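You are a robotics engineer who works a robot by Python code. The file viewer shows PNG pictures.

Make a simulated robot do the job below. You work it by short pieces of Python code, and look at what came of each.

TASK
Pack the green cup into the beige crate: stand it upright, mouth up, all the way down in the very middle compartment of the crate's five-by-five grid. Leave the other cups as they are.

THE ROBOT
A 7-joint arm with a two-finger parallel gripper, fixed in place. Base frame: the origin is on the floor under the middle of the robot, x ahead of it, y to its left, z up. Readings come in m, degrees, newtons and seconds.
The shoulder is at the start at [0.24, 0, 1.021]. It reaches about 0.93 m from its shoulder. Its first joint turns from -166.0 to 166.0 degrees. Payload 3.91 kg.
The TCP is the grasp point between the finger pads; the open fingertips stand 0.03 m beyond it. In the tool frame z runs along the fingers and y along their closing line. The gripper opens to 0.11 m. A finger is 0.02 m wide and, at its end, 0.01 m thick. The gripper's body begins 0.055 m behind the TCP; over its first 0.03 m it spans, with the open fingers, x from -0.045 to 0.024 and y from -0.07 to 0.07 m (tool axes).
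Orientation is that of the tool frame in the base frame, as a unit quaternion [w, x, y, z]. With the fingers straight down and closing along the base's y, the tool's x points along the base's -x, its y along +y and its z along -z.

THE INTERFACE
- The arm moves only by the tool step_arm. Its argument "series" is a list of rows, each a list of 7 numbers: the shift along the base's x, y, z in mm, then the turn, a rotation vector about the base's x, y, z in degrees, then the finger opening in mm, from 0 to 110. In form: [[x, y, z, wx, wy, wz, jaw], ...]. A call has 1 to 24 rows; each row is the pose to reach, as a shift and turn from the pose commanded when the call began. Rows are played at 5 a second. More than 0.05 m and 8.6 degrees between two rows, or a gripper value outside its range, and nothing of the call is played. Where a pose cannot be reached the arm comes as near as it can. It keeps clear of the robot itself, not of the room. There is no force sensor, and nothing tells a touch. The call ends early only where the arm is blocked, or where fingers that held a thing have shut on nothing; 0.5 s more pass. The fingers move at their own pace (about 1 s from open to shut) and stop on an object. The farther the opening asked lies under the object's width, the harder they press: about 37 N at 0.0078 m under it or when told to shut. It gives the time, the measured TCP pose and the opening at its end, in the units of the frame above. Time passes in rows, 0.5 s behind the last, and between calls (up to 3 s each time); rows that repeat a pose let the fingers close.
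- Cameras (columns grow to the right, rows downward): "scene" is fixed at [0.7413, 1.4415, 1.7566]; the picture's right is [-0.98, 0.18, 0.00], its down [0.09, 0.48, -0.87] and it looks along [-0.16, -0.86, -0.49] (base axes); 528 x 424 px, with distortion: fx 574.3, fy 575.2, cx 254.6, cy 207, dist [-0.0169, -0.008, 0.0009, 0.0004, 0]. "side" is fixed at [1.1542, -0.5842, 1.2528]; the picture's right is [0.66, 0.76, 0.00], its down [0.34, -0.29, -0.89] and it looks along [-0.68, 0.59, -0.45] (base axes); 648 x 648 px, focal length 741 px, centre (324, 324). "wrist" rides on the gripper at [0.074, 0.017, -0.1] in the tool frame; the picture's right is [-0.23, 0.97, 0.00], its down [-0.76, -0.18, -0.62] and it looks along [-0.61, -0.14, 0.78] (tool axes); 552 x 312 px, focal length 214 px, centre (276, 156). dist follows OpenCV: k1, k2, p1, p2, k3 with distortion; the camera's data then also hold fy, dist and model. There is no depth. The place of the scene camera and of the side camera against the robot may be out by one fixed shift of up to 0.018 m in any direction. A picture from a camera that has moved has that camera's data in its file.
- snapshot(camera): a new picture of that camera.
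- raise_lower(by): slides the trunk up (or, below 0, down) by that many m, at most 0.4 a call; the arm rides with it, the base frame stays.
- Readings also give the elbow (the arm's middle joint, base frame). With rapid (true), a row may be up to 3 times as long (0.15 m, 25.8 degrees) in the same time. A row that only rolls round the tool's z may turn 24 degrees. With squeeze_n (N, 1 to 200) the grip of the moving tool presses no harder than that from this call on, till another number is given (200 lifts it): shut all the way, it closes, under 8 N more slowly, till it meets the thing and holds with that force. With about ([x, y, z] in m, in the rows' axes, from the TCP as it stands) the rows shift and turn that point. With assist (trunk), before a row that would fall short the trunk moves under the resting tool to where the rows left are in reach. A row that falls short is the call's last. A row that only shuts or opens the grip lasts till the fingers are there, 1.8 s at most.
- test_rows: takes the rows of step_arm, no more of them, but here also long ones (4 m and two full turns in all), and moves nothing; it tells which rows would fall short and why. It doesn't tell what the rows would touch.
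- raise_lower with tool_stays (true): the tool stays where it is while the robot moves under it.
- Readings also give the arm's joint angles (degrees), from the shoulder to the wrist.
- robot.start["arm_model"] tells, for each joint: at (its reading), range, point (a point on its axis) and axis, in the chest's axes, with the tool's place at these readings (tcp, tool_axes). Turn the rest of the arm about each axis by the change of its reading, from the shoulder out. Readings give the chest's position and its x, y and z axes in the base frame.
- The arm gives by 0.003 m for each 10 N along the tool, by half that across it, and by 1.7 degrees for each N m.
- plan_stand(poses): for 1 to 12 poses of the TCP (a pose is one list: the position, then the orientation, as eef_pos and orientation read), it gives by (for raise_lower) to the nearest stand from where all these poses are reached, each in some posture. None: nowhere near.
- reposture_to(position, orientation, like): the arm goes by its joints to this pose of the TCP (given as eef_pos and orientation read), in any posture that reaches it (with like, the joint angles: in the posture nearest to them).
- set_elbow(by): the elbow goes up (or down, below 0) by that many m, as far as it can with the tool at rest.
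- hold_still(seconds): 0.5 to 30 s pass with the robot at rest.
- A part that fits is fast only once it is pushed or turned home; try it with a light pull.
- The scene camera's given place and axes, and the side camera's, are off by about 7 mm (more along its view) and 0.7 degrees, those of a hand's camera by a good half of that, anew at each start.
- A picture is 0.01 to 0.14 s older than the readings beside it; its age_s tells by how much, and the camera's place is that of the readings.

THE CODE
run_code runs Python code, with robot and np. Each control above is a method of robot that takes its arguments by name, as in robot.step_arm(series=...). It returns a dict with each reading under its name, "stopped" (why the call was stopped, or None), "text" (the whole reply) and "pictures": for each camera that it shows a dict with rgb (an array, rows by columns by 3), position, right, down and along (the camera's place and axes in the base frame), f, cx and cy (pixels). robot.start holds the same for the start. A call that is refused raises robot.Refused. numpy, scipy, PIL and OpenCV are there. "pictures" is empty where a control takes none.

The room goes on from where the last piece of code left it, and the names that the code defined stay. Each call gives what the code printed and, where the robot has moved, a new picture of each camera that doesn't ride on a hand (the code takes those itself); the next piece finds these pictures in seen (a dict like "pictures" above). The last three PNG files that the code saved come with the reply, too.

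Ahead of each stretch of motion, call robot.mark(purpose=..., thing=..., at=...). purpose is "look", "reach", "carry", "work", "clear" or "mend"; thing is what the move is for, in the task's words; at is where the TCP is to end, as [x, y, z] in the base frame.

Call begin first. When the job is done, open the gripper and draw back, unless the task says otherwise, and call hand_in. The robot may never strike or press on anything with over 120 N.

Request:
begin()

```text
The code runs in /workdir/runs/start0.
time_s: 0.0
eef_pos: [0.3166, 0.3626, 1.0997]
orientation: [0.0, 0.0, 1.0, -0.001]
grip_width: 0.1101
joint angles: [-15.9, 111.3, -58.4, 110.8, 122.9, -109.1, 138.6]
elbow: [0.5477, 0.1178, 1.1684]
trunk travel left (down, up): [-0.536, 0.147]
chest position: [0.1394, -0.0002, 1.0209]
chest axes: [[1.0, -0.0002, 0.0], [0.0002, 1.0, 0.0], [0.0, 0.0, 1.0]]
at 0 s; pictures: scene, side
```

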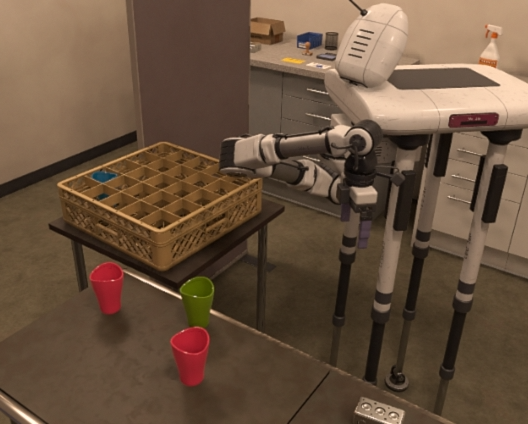

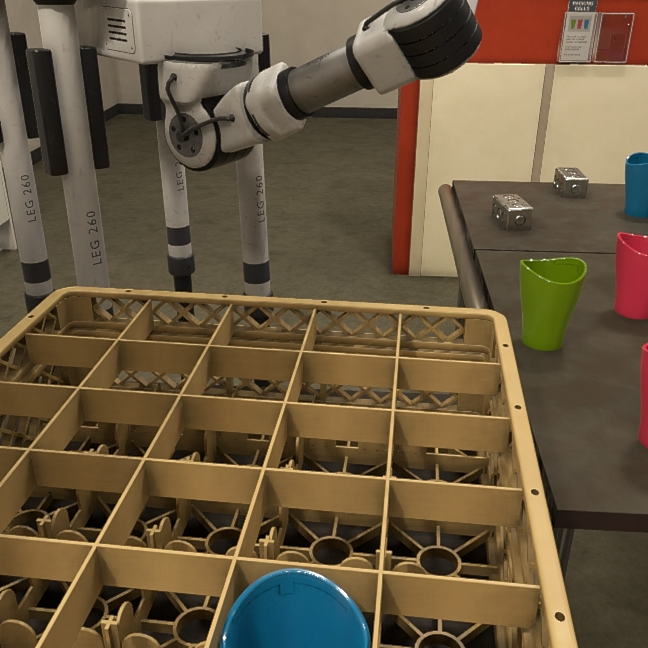

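```python
import numpy as np, cv2
from PIL import Image
st=robot.start
print({k:v for k,v in st.items() if k not in('pictures',)})
for k,p in st['pictures'].items():
    print(k,{a:b for a,b in p.items() if a!='rgb'})
S0=st['pictures']
w=robot.snapshot(camera='wrist')
print(w['text'])
W0=w['pictures']['wrist']
print({a:b for a,b in W0.items() if a!='rgb'})
Image.fromarray(S0['scene']['rgb']).resize((528*3,424*3),Image.LANCZOS).save('a.png')
Image.fromarray(S0['side']['rgb']).resize((648*2,648*2),Image.LANCZOS).save('b.png')
Image.fromarray(W0['rgb']).resize((552*2,312*2),Image.LANCZOS).save('c.png')
```

```text
{'stopped': None, 'text': 'time_s: 0.0\neef_pos: [0.3166, 0.3626, 1.0997]\norientation: [0.0, 0.0, 1.0, -0.001]\ngrip_width: 0.1101\njoint angles: [-15.9, 111.3, -58.4, 110.8, 122.9, -109.1, 138.6]\nelbow: [0.5477, 0.1178, 1.1684]\ntrunk travel left (down, up): [-0.536, 0.147]\nchest position: [0.1394, -0.0002, 1.0209]\nchest axes: [[1.0, -0.0002, 0.0], [0.0002, 1.0, 0.0], [0.0, 0.0, 1.0]]', 'time_s': 0.0, 'eef_pos': [0.3166, 0.3626, 1.0997], 'orientation': [0.0, 0.0, 1.0, -0.001], 'grip_width': 0.1101, 'joint angles': [-15.9, 111.3, -58.4, 110.8, 122.9, -109.1, 138.6], 'elbow': [0.5477, 0.1178, 1.1684], 'trunk travel left (down, up)': [-0.536, 0.147], 'chest position': [0.1394, -0.0002, 1.0209], 'chest axes': [[1.0, -0.0002, 0.0], [0.0002, 1.0, 0.0], [0.0, 0.0, 1.0]], 'arm_model': {'at': [-15.93, 111.32, -58.38, 110.82, 122.9, -109.09, 138.57], 'range': [[-164.0, 164.0], [-66.0, 124.0], [-147.0, 147.0], [2.0, 147.0], [-164.0, 164.0], [-115.0, 115.0], [-172.0, 172.0]], 'point': [[0.1, 0.0, 0.1], [0.1, 0.0, 0.0], [0.1967, 0.0276, 0.0393], [0.4078, 0.1191, 0.1481], [0.3505, 0.2092, 0.204], [0.1771, 0.3623, 0.2841], [0.1771, 0.3624, 0.2141]], 'axis': [[0.0, 0.0, -1.0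], [0.2745, -0.9616, 0.0], [0.8958, 0.2557, 0.3636], [-0.1538, -0.5892, 0.7932], [-0.7083, 0.6255, 0.3273], [0.662, 0.7495, 0.0003], [-0.0001, 0.0004, -1.0]], 'slides': [False, False, False, False, False, False, False], 'tcp': [0.1771, 0.3624, 0.0791], 'tool_axes': [[-1.0, 0.0005, 0.0001], [0.0005, 1.0, 0.0004], [-0.0001, 0.0004, -1.0]]}}
scene {'position': array([0.7413, 1.4415, 1.7566]), 'right': array([-0.9839,  0.1789,  0.    ]), 'down': array([ 0.0872,  0.4798, -0.873 ]), 'along': array([-0.1562, -0.8589, -0.4877]), 'f': 574.3, 'cx': 254.6, 'cy': 207.0, 'fy': 575.2, 'dist': array([-0.0169, -0.008 ,  0.0009,  0.0004,  0.    ]), 'model': 'radial', 'age_s': 0.023}
wrist {'position': array([0.2427, 0.3768, 1.1992]), 'right': array([0.2264, 0.974 , 0.001 ]), 'down': array([ 0.7622, -0.1778,  0.6225]), 'along': array([ 0.6065, -0.1402, -0.7827]), 'f': 214.0, 'cx': 276.0, 'cy': 156.0, 'age_s': 0.027}
side {'position': array([ 1.1542, -0.5842,  1.2528]), 'right': array([0.6553, 0.7554, 0.    ]), 'down': array([ 0.3375, -0.2928, -0.8946]), 'along': array([-0.6758,  0.5863, -0.4468]), 'f': 741.1, 'cx': 324.0, 'cy': 324.0, 'age_s': 0.029}
taken
{'position': array([0.2427, 0.3768, 1.1992]), 'right': array([0.2264, 0.974 , 0.001 ]), 'down': array([ 0.7622, -0.1778,  0.6225]), 'along': array([ 0.6065, -0.1402, -0.7827]), 'f': 214.0, 'cx': 276.0, 'cy': 156.0, 'age_s': 0.027}
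at 0 s; pictures: a.png, b.png, c.png
```

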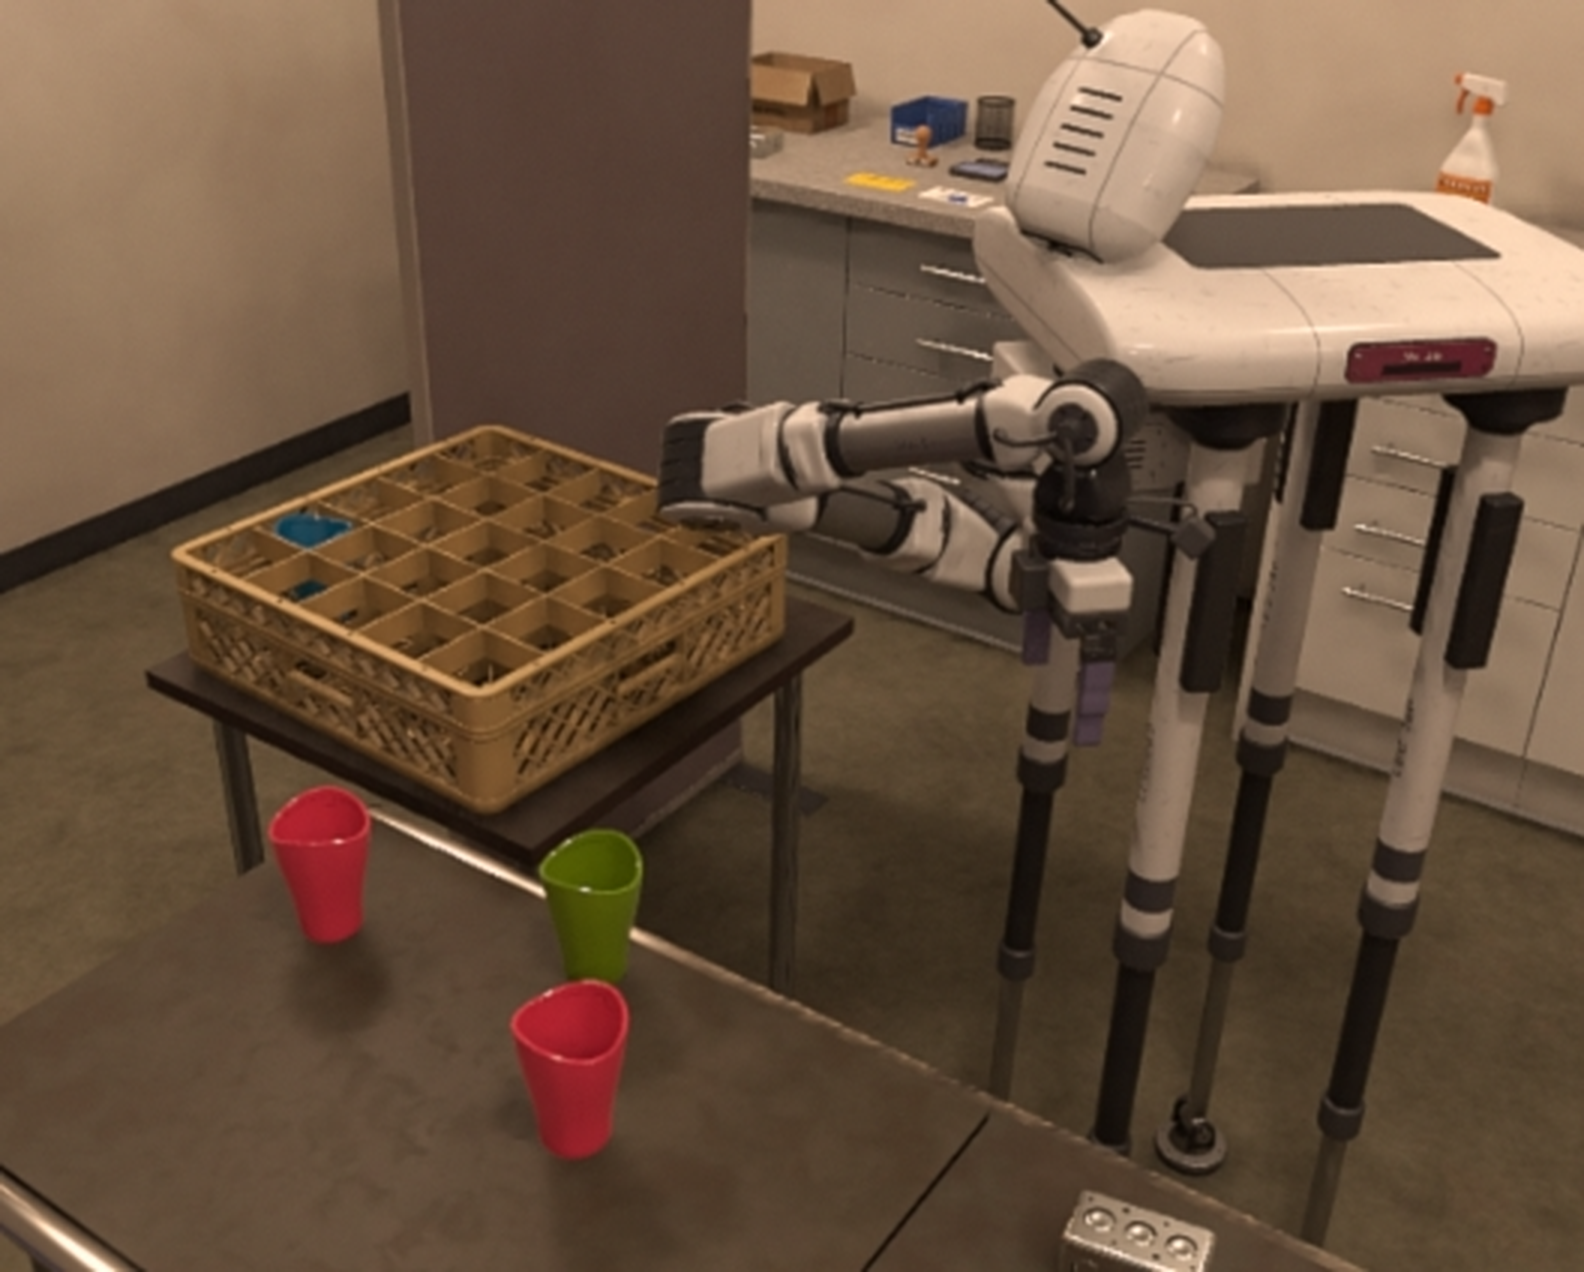

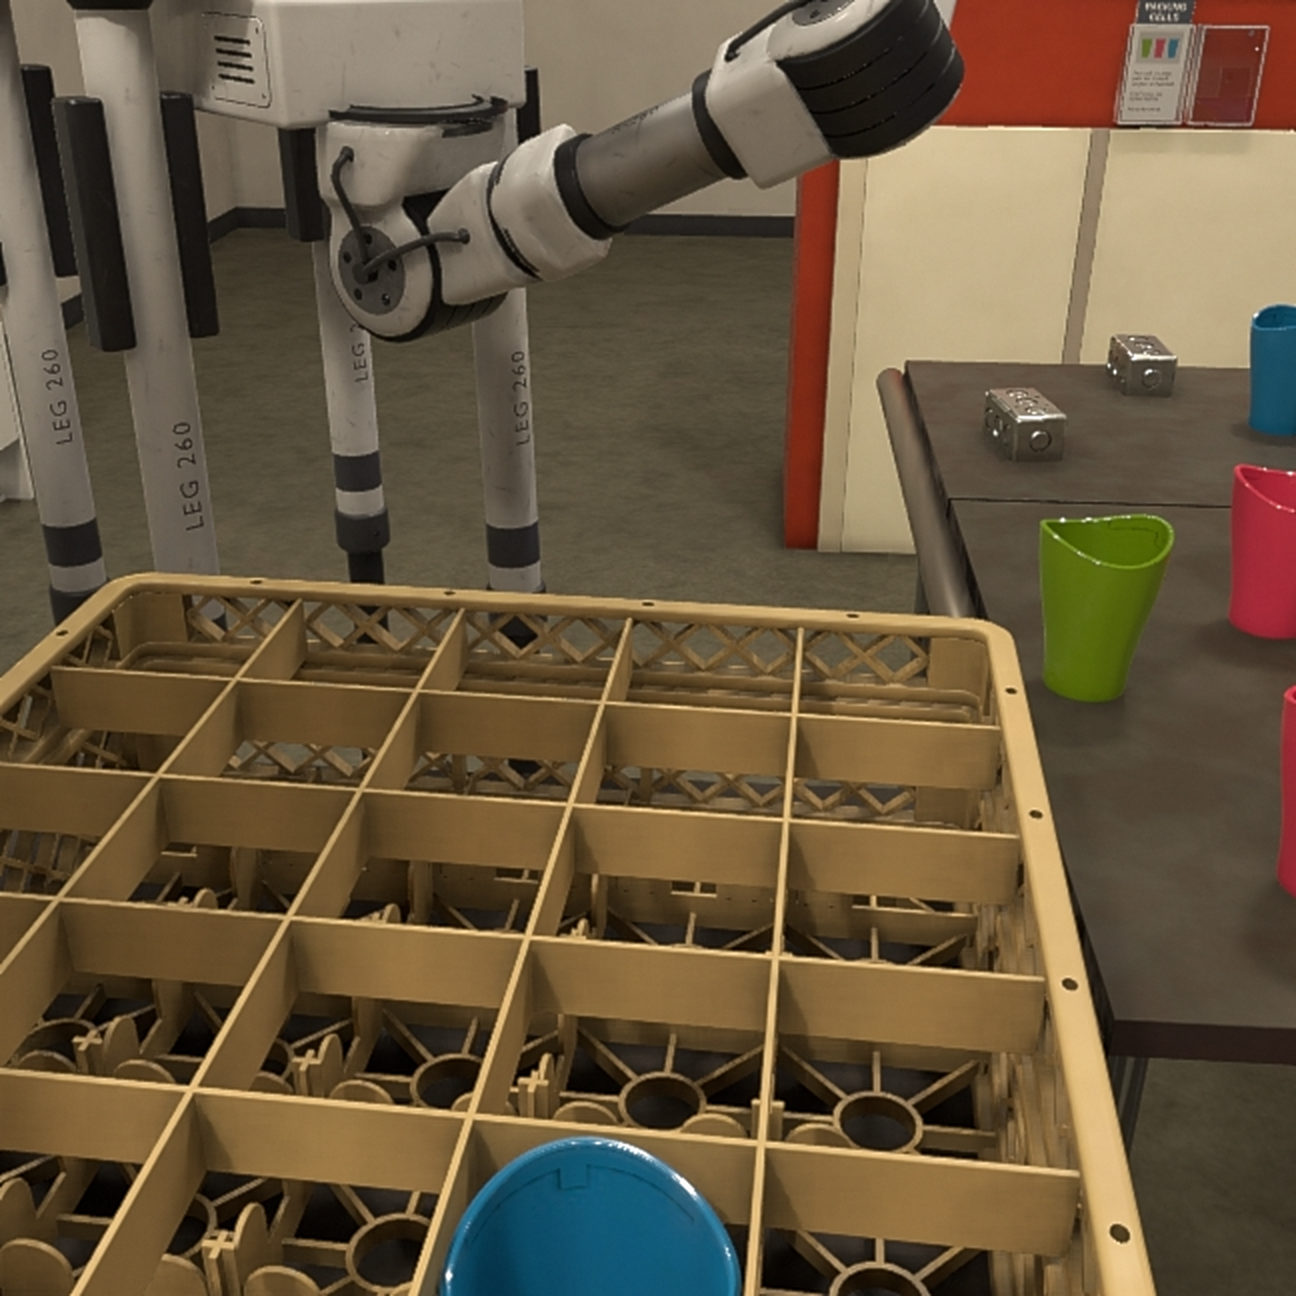

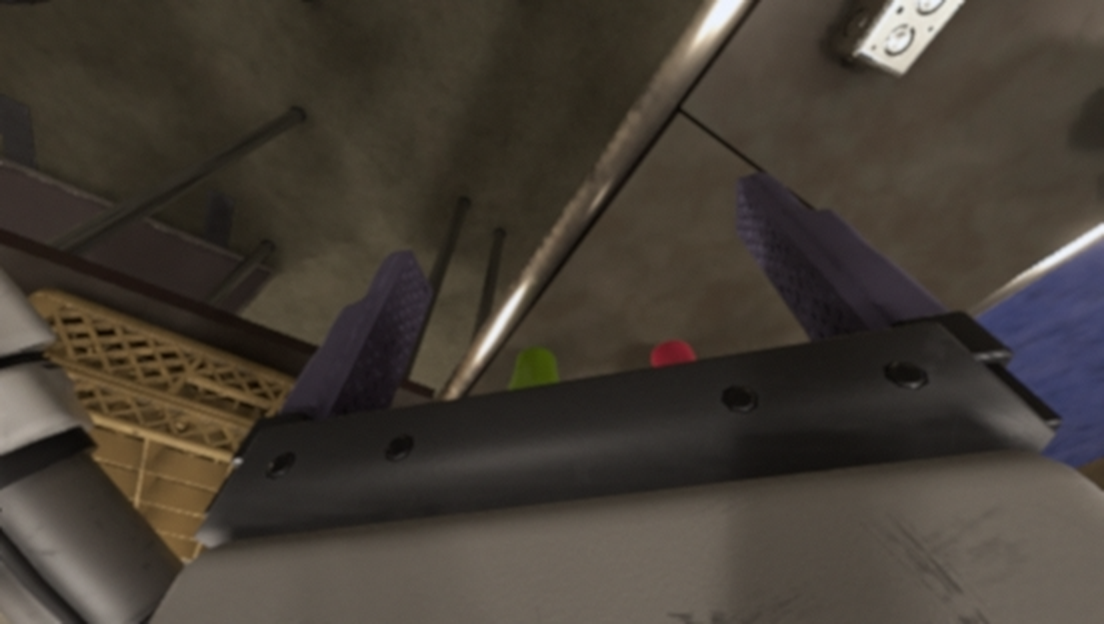

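```python
def crop(p,x0,y0,x1,y1,s,name,grid=10,pts=None):
    im=p['rgb'][y0:y1,x0:x1]
    im=cv2.resize(im,None,fx=s,fy=s,interpolation=cv2.INTER_CUBIC).copy()
    if grid:
        for x in range((x0//grid+1)*grid,x1,grid):
            X=int((x-x0+0.5)*s); cv2.line(im,(X,0),(X,8),(255,255,255),1); cv2.putText(im,str(x),(X-12,20),0,0.4,(255,255,0),1)
        for y in range((y0//grid+1)*grid,y1,grid):
            Y=int((y-y0+0.5)*s); cv2.line(im,(0,Y),(8,Y),(255,255,255),1); cv2.putText(im,str(y),(10,Y+4),0,0.4,(255,255,0),1)
    if pts is not None:
        for (u,v) in pts:
            cv2.circle(im,(int(round((u-x0+0.5)*s)),int(round((v-y0+0.5)*s))),2,(0,255,255),-1)
    Image.fromarray(im).save(name)
crop(S0['side'],505,240,605,365,9,'a.png')
crop(S0['scene'],165,265,230,340,14,'b.png')
crop(S0['side'],548,0,648,75,10,'c.png',grid=0)
```

```text
at 0 s; pictures: a.png, b.png, c.png
```

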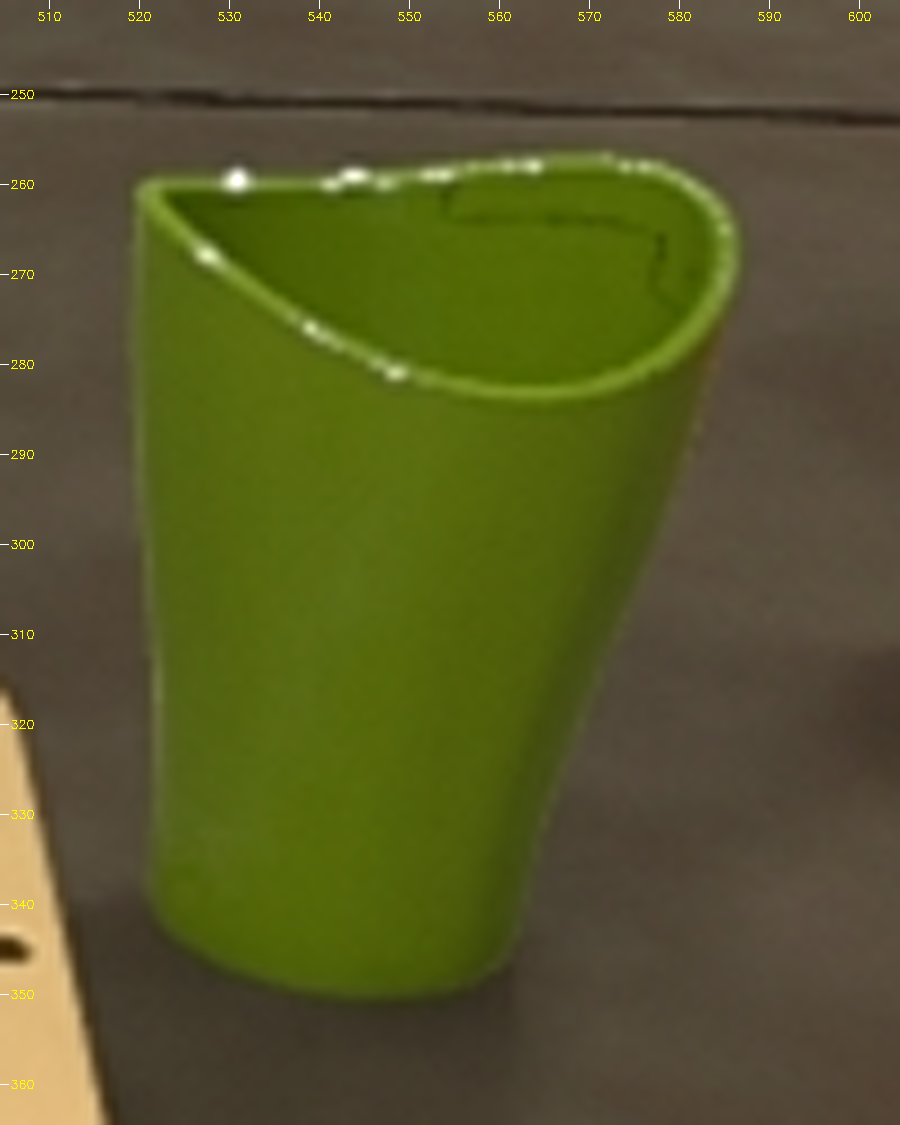

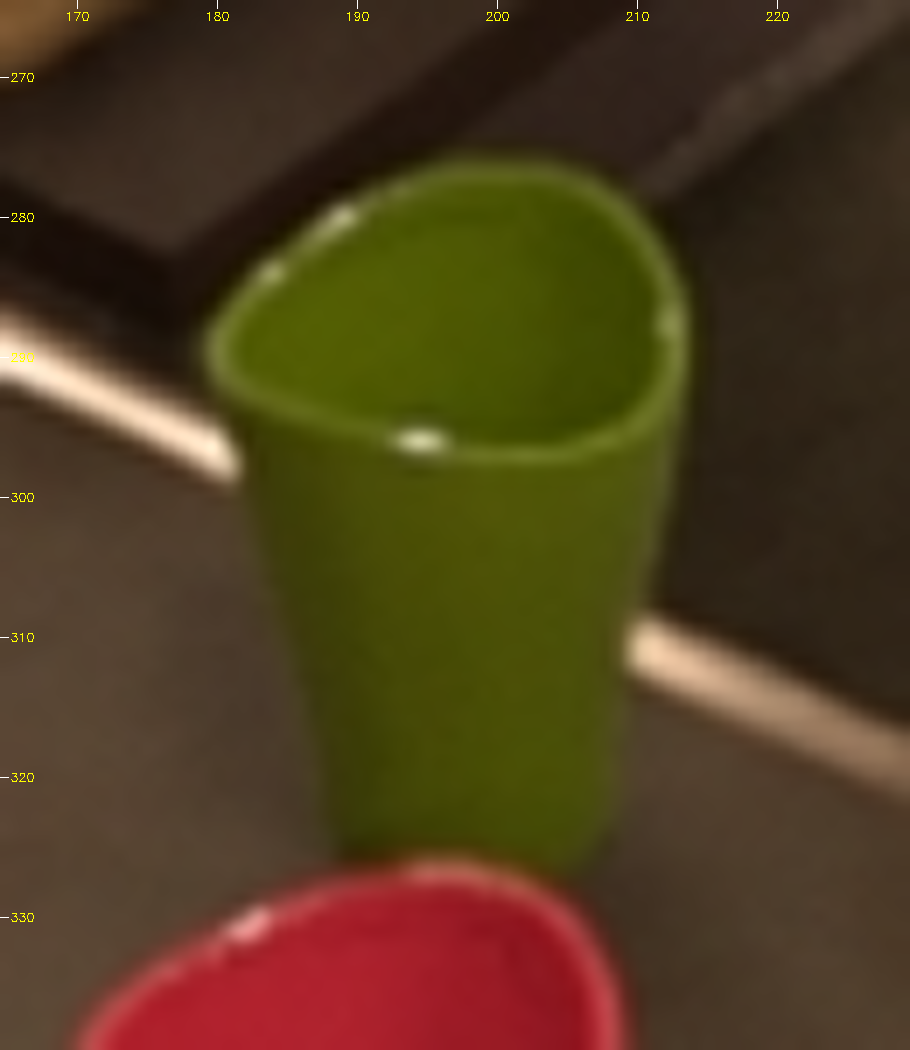

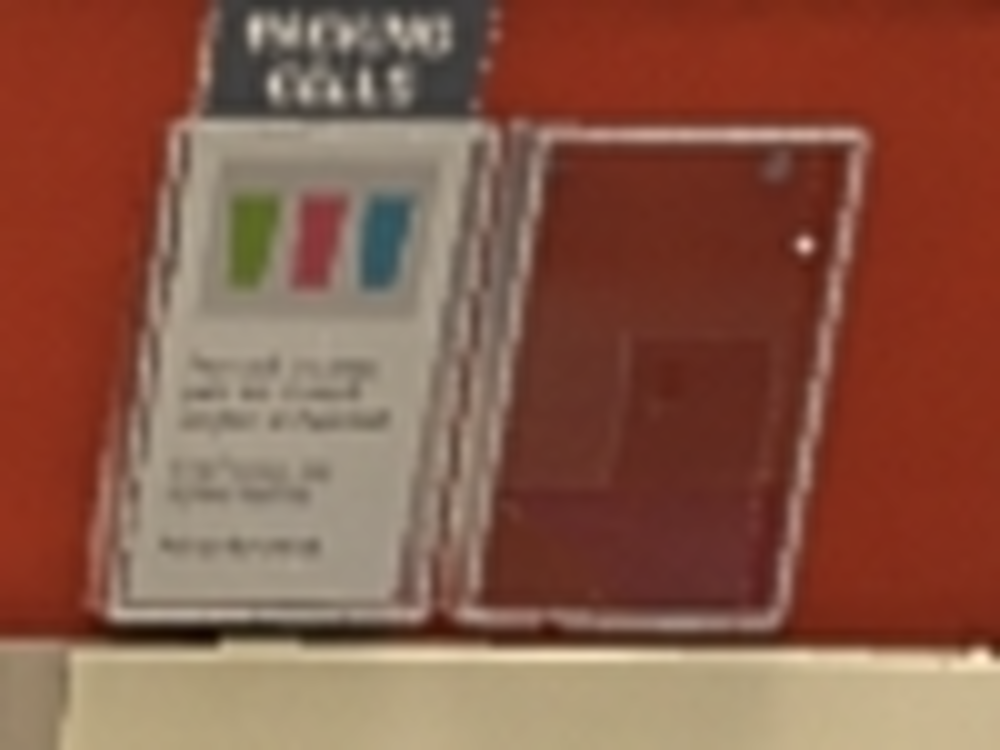

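```python
from scipy.optimize import least_squares
from scipy.spatial.transform import Rotation as Rot
def cam(p):
    R=np.array([p['right'],p['down'],p['along']],float)
    U,_,Vt=np.linalg.svd(R); R=U@Vt
    return dict(R=R,t=np.array(p['position'],float),fx=p['f'],fy=p.get('fy',p['f']),cx=p['cx'],cy=p['cy'],dist=np.array(p.get('dist',np.zeros(5)),float))
def proj(c,P):
    P=np.atleast_2d(P); X=(P-c['t'])@c['R'].T
    x=X[:,0]/X[:,2]; y=X[:,1]/X[:,2]; k1,k2,p1,p2,k3=c['dist']; r2=x*x+y*y
    f=1+k1*r2+k2*r2**2+k3*r2**3
    xd=x*f+2*p1*x*y+p2*(r2+2*x*x); yd=y*f+p1*(r2+2*y*y)+2*p2*x*y
    return np.stack([c['fx']*xd+c['cx'],c['fy']*yd+c['cy']],1)
def ray(c,uv):
    K=np.array([[c['fx'],0,c['cx']],[0,c['fy'],c['cy']],[0,0,1]])
    n=cv2.undistortPoints(np.array([[uv]],float),K,c['dist'])[0,0]
    d=c['R'].T@np.array([n[0],n[1],1]); return d/np.linalg.norm(d)
def tri(obs):
    A=np.zeros((3,3));b=np.zeros(3)
    for c,uv in obs:
        d=ray(c,uv);M=np.eye(3)-np.outer(d,d);A+=M;b+=M@c['t']
    P=np.linalg.solve(A,b)
    return P,[np.linalg.norm(np.cross(P-c['t'],ray(c,uv))) for c,uv in obs]
def onz(c,uv,z):
    d=ray(c,uv);return c['t']+d*(z-c['t'][2])/d[2]
cS=cam(S0['scene']);cD=cam(S0['side'])
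np.set_printoptions(precision=4,suppress=True)
print(tri([(cS,(197,287)),(cD,(553,267))]))
print(tri([(cS,(198,322)),(cD,(542,340))]))
crop(S0['scene'],50,130,170,280,9,'a.png')
crop(S0['scene'],150,130,290,290,8,'b.png')
```

```text
(array([0.6665, 0.2562, 0.8723]), [np.float64(0.010292922136372066), np.float64(0.010292922136372047)])
(array([0.6675, 0.2582, 0.7605]), [np.float64(0.012348334728522209), np.float64(0.012348334728522167)])
at 0 s; pictures: a.png, b.png
```

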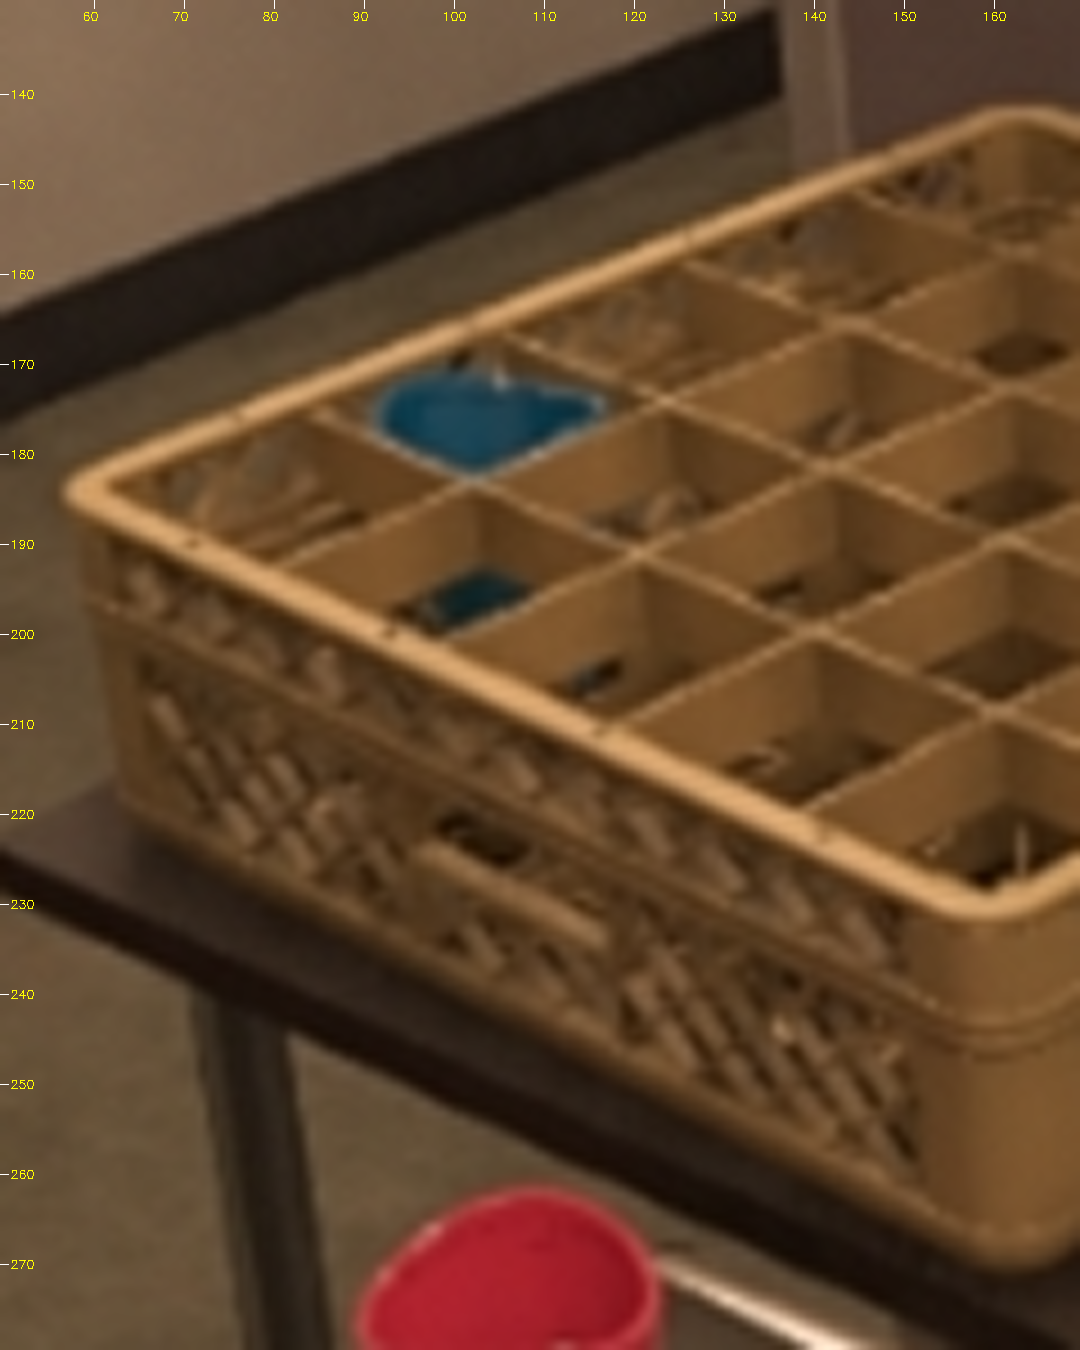

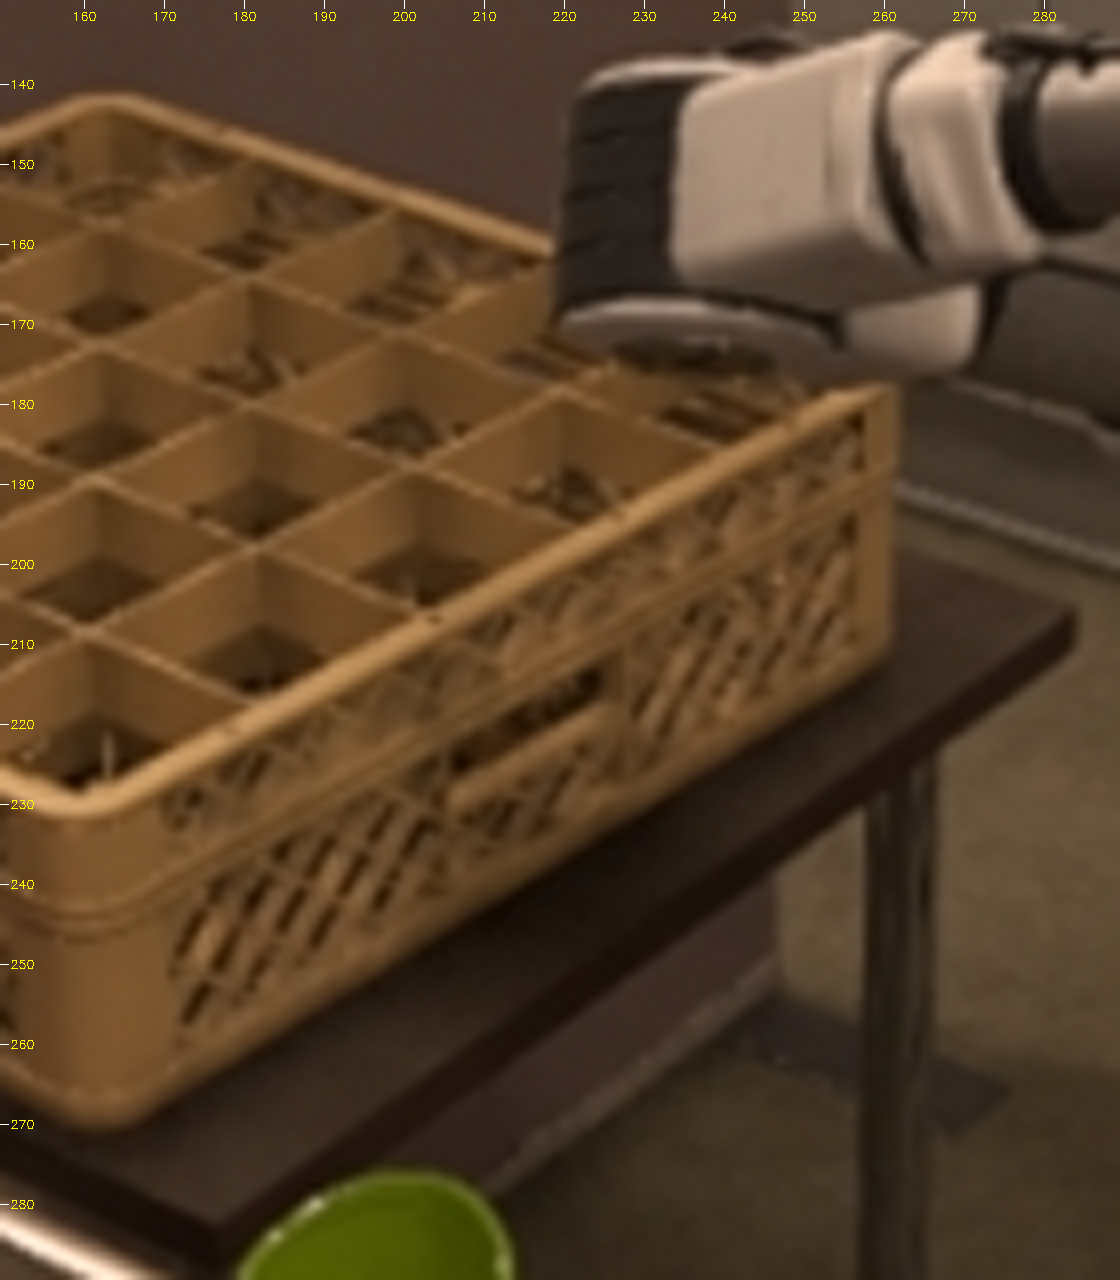

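```python
side_g={(0,0):(795,714),(0,1):(607,702),(0,2):(419,690),(0,3):(236,679),(1,0):(786,820),(1,1):(572,804),(1,2):(361,789),(1,3):(157,775),(2,0):(776,957),(2,1):(528,937),(2,2):(289,917),(2,3):(57,899),(3,0):(762,1143),(3,1):(471,1116),(3,2):(191,1090)}
side_g={k:(v[0]/2-.25,v[1]/2-.25) for k,v in side_g.items()}
scene_g={(0,0):(160.2,208.7),(1,0):(140.3,199.7),(2,0):(120.7,191),(3,0):(102,182.7),(0,1):(181.2,198.2),(1,1):(161,189.5),(2,1):(141.7,181.4),(3,1):(123.5,174),(0,2):(201,188.2),(1,2):(180.5,180.3),(2,2):(161.7,172.5),(3,2):(143.5,165.4),(0,3):(219.7,178.5),(1,3):(199.3,171),(2,3):(180.5,164.3),(3,3):(162.5,157.5)}
for k in side_g: print(k,tri([(cS,scene_g[k]),(cD,side_g[k])]))
def pert(c,x):
    d=dict(c); d['t']=c['t']+x[:3]; d['R']=c['R']@Rot.from_rotvec(x[3:6]).as_matrix().T; return d
def gridpt(g,i,j,dz=0):
    x,y,z,a,p=g; u=np.array([np.cos(a),np.sin(a),0]); v=np.array([np.sin(a),-np.cos(a),0])
    return np.array([x,y,z+dz])+u*(i-1.5)*p+v*(j-1.5)*p
def res(x):
    a=pert(cS,x[5:11]);b=pert(cD,x[11:17]);r=[]
    for k,uv in scene_g.items(): r+=list((proj(a,gridpt(x[:5],*k))[0]-uv)/0.4)
    for k,uv in side_g.items(): r+=list((proj(b,gridpt(x[:5],*k))[0]-uv)/0.5)
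    for o in(5,11): r+=list(x[o:o+3]/0.006)+list(x[o+3:o+6]/np.radians(0.5))
    return r
s=least_squares(res,np.r_[0.78,-0.3,0.9,-0.8,0.09,np.zeros(12)])
print(s.x[:5],np.degrees(s.x[3]),s.x[5:8],np.degrees(s.x[8:11]),s.x[11:14],np.degrees(s.x[14:]),s.cost)
cS1=pert(cS,s.x[5:11]);cD1=pert(cD,s.x[11:17]);G=s.x[:5]
print(tri([(cS1,(197,287)),(cD1,(553,267))]))
print(tri([(cS1,(198,322)),(cD1,(542,340))]))
tcp=np.array(st['eef_pos'])
pts=[tcp+[dx,dy,-0.03] for dx in(-.01,.01) for dy in(-.065,-.055,.055,.065)]+[W0['position'],tcp+[0,0,.205]]
crop(S0['scene'],320,110,420,260,8,'a.png',pts=proj(cS1,np.array(pts)))
crop(S0['side'],130,0,500,200,3,'b.png',grid=20,pts=proj(cD1,np.array([[0.2394,-0.0002,1.0209],[0.2394,-0.0002,1.1209],st['elbow']])))
crop(W0,150,60,500,230,4,'c.png',grid=20,pts=proj(cam(W0),np.array(pts[:8])))
```

```text
(0, 0) (array([ 0.7419, -0.1215,  0.9016]), [np.float64(0.012528868955401742), np.float64(0.012528868955401413)])
(0, 1) (array([ 0.6743, -0.1824,  0.9009]), [np.float64(0.013073203406945845), np.float64(0.01307320340694594)])
(0, 2) (array([ 0.6057, -0.2449,  0.9002]), [np.float64(0.014120006293296045), np.float64(0.01412000629329596)])
(0, 3) (array([ 0.5367, -0.3077,  0.8999]), [np.float64(0.014358638178949614), np.float64(0.014358638178949754)])
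(1, 0) (array([ 0.8018, -0.1897,  0.9012]), [np.float64(0.011636986382720784), np.float64(0.01163698638272066)])
(1, 1) (array([ 0.735 , -0.2519,  0.9014]), [np.float64(0.012754289109955021), np.float64(0.012754289109955073)])
(1, 2) (array([ 0.6676, -0.3145,  0.9007]), [np.float64(0.014508133521084553), np.float64(0.014508133521084413)])
(1, 3) (array([ 0.5991, -0.377 ,  0.9008]), [np.float64(0.014510058313898108), np.float64(0.014510058313898209)])
(2, 0) (array([ 0.8637, -0.2583,  0.9018]), [np.float64(0.011323555235149451), np.float64(0.011323555235149477)])
(2, 1) (array([ 0.7962, -0.3212,  0.9017]), [np.float64(0.01251601870904141), np.float64(0.012516018709041522)])
(2, 2) (array([ 0.728 , -0.3831,  0.9013]), [np.float64(0.013424369725924005), np.float64(0.01342436972592415)])
(2, 3) (array([ 0.6597, -0.4451,  0.9002]), [np.float64(0.014512395618239094), np.float64(0.014512395618239301)])
(3, 0) (array([ 0.9258, -0.3273,  0.9024]), [np.float64(0.011164622703653598), np.float64(0.011164622703653782)])
(3, 1) (array([ 0.8571, -0.3894,  0.9011]), [np.float64(0.012230506938340945), np.float64(0.012230506938341143)])
(3, 2) (array([ 0.7892, -0.4521,  0.9011]), [np.float64(0.013120769958370157), np.float64(0.013120769958370042)])
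[ 0.7248 -0.3212  0.9088 -0.842   0.092 ] -48.241614588413825 [ 0.     -0.0009  0.0036] [-0.4127  1.086   0.0161] [-0.      0.0009 -0.0036] [ 0.1582  0.0113 -0.0503] 17.27435742047035
(array([0.66  , 0.2501, 0.8788]), [np.float64(0.0016306717444980743), np.float64(0.0016306717444982736)])
(array([0.66  , 0.2519, 0.7674]), [np.float64(0.00043976971736065483), np.float64(0.00043976971736088853)])
at 0 s; pictures: a.png, b.png, c.png
```

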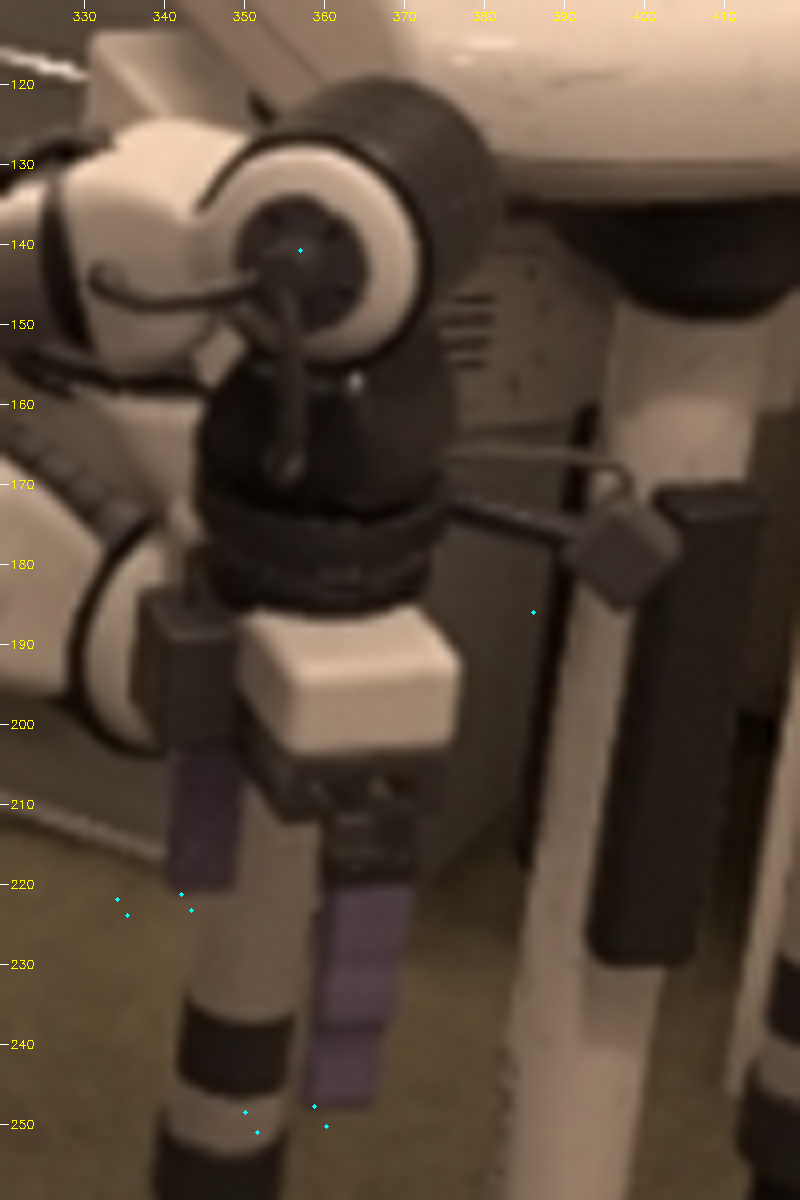

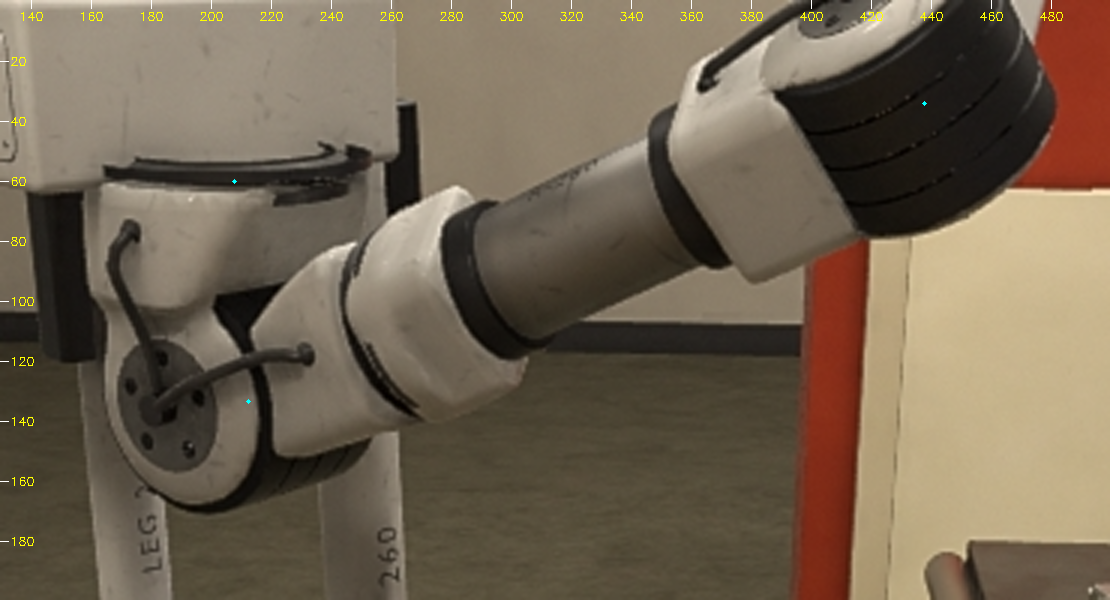

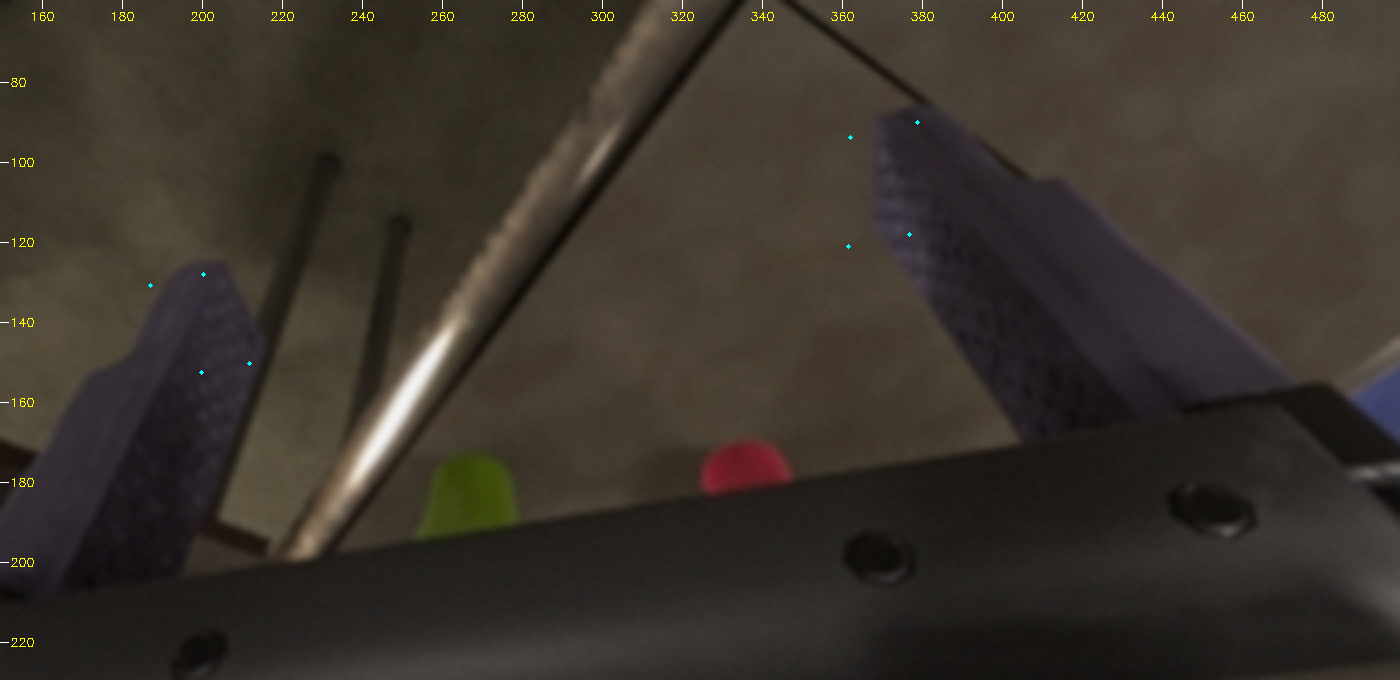

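```python
def avg(camera,n=8):
    ps=[robot.snapshot(camera=camera)['pictures'][camera] for _ in range(n)]
    p=dict(ps[-1]); p['rgb']=np.clip(np.mean([q['rgb'].astype(float) for q in ps],0)+.5,0,255).astype(np.uint8); return p
def bright(p,g=0.55):
    q=dict(p); q['rgb']=(255*(p['rgb']/255.)**g).astype(np.uint8); return q
W0=avg('wrist',4); SC0=avg('scene',4); SD0=avg('side',4)
crop(bright(W0),355,75,495,180,9,'a.png')
crop(bright(W0),125,115,235,220,10,'b.png')
crop(SD0,190,530,410,648,6,'c.png')
```

```text
at 0 s; pictures: a.png, b.png, c.png
```

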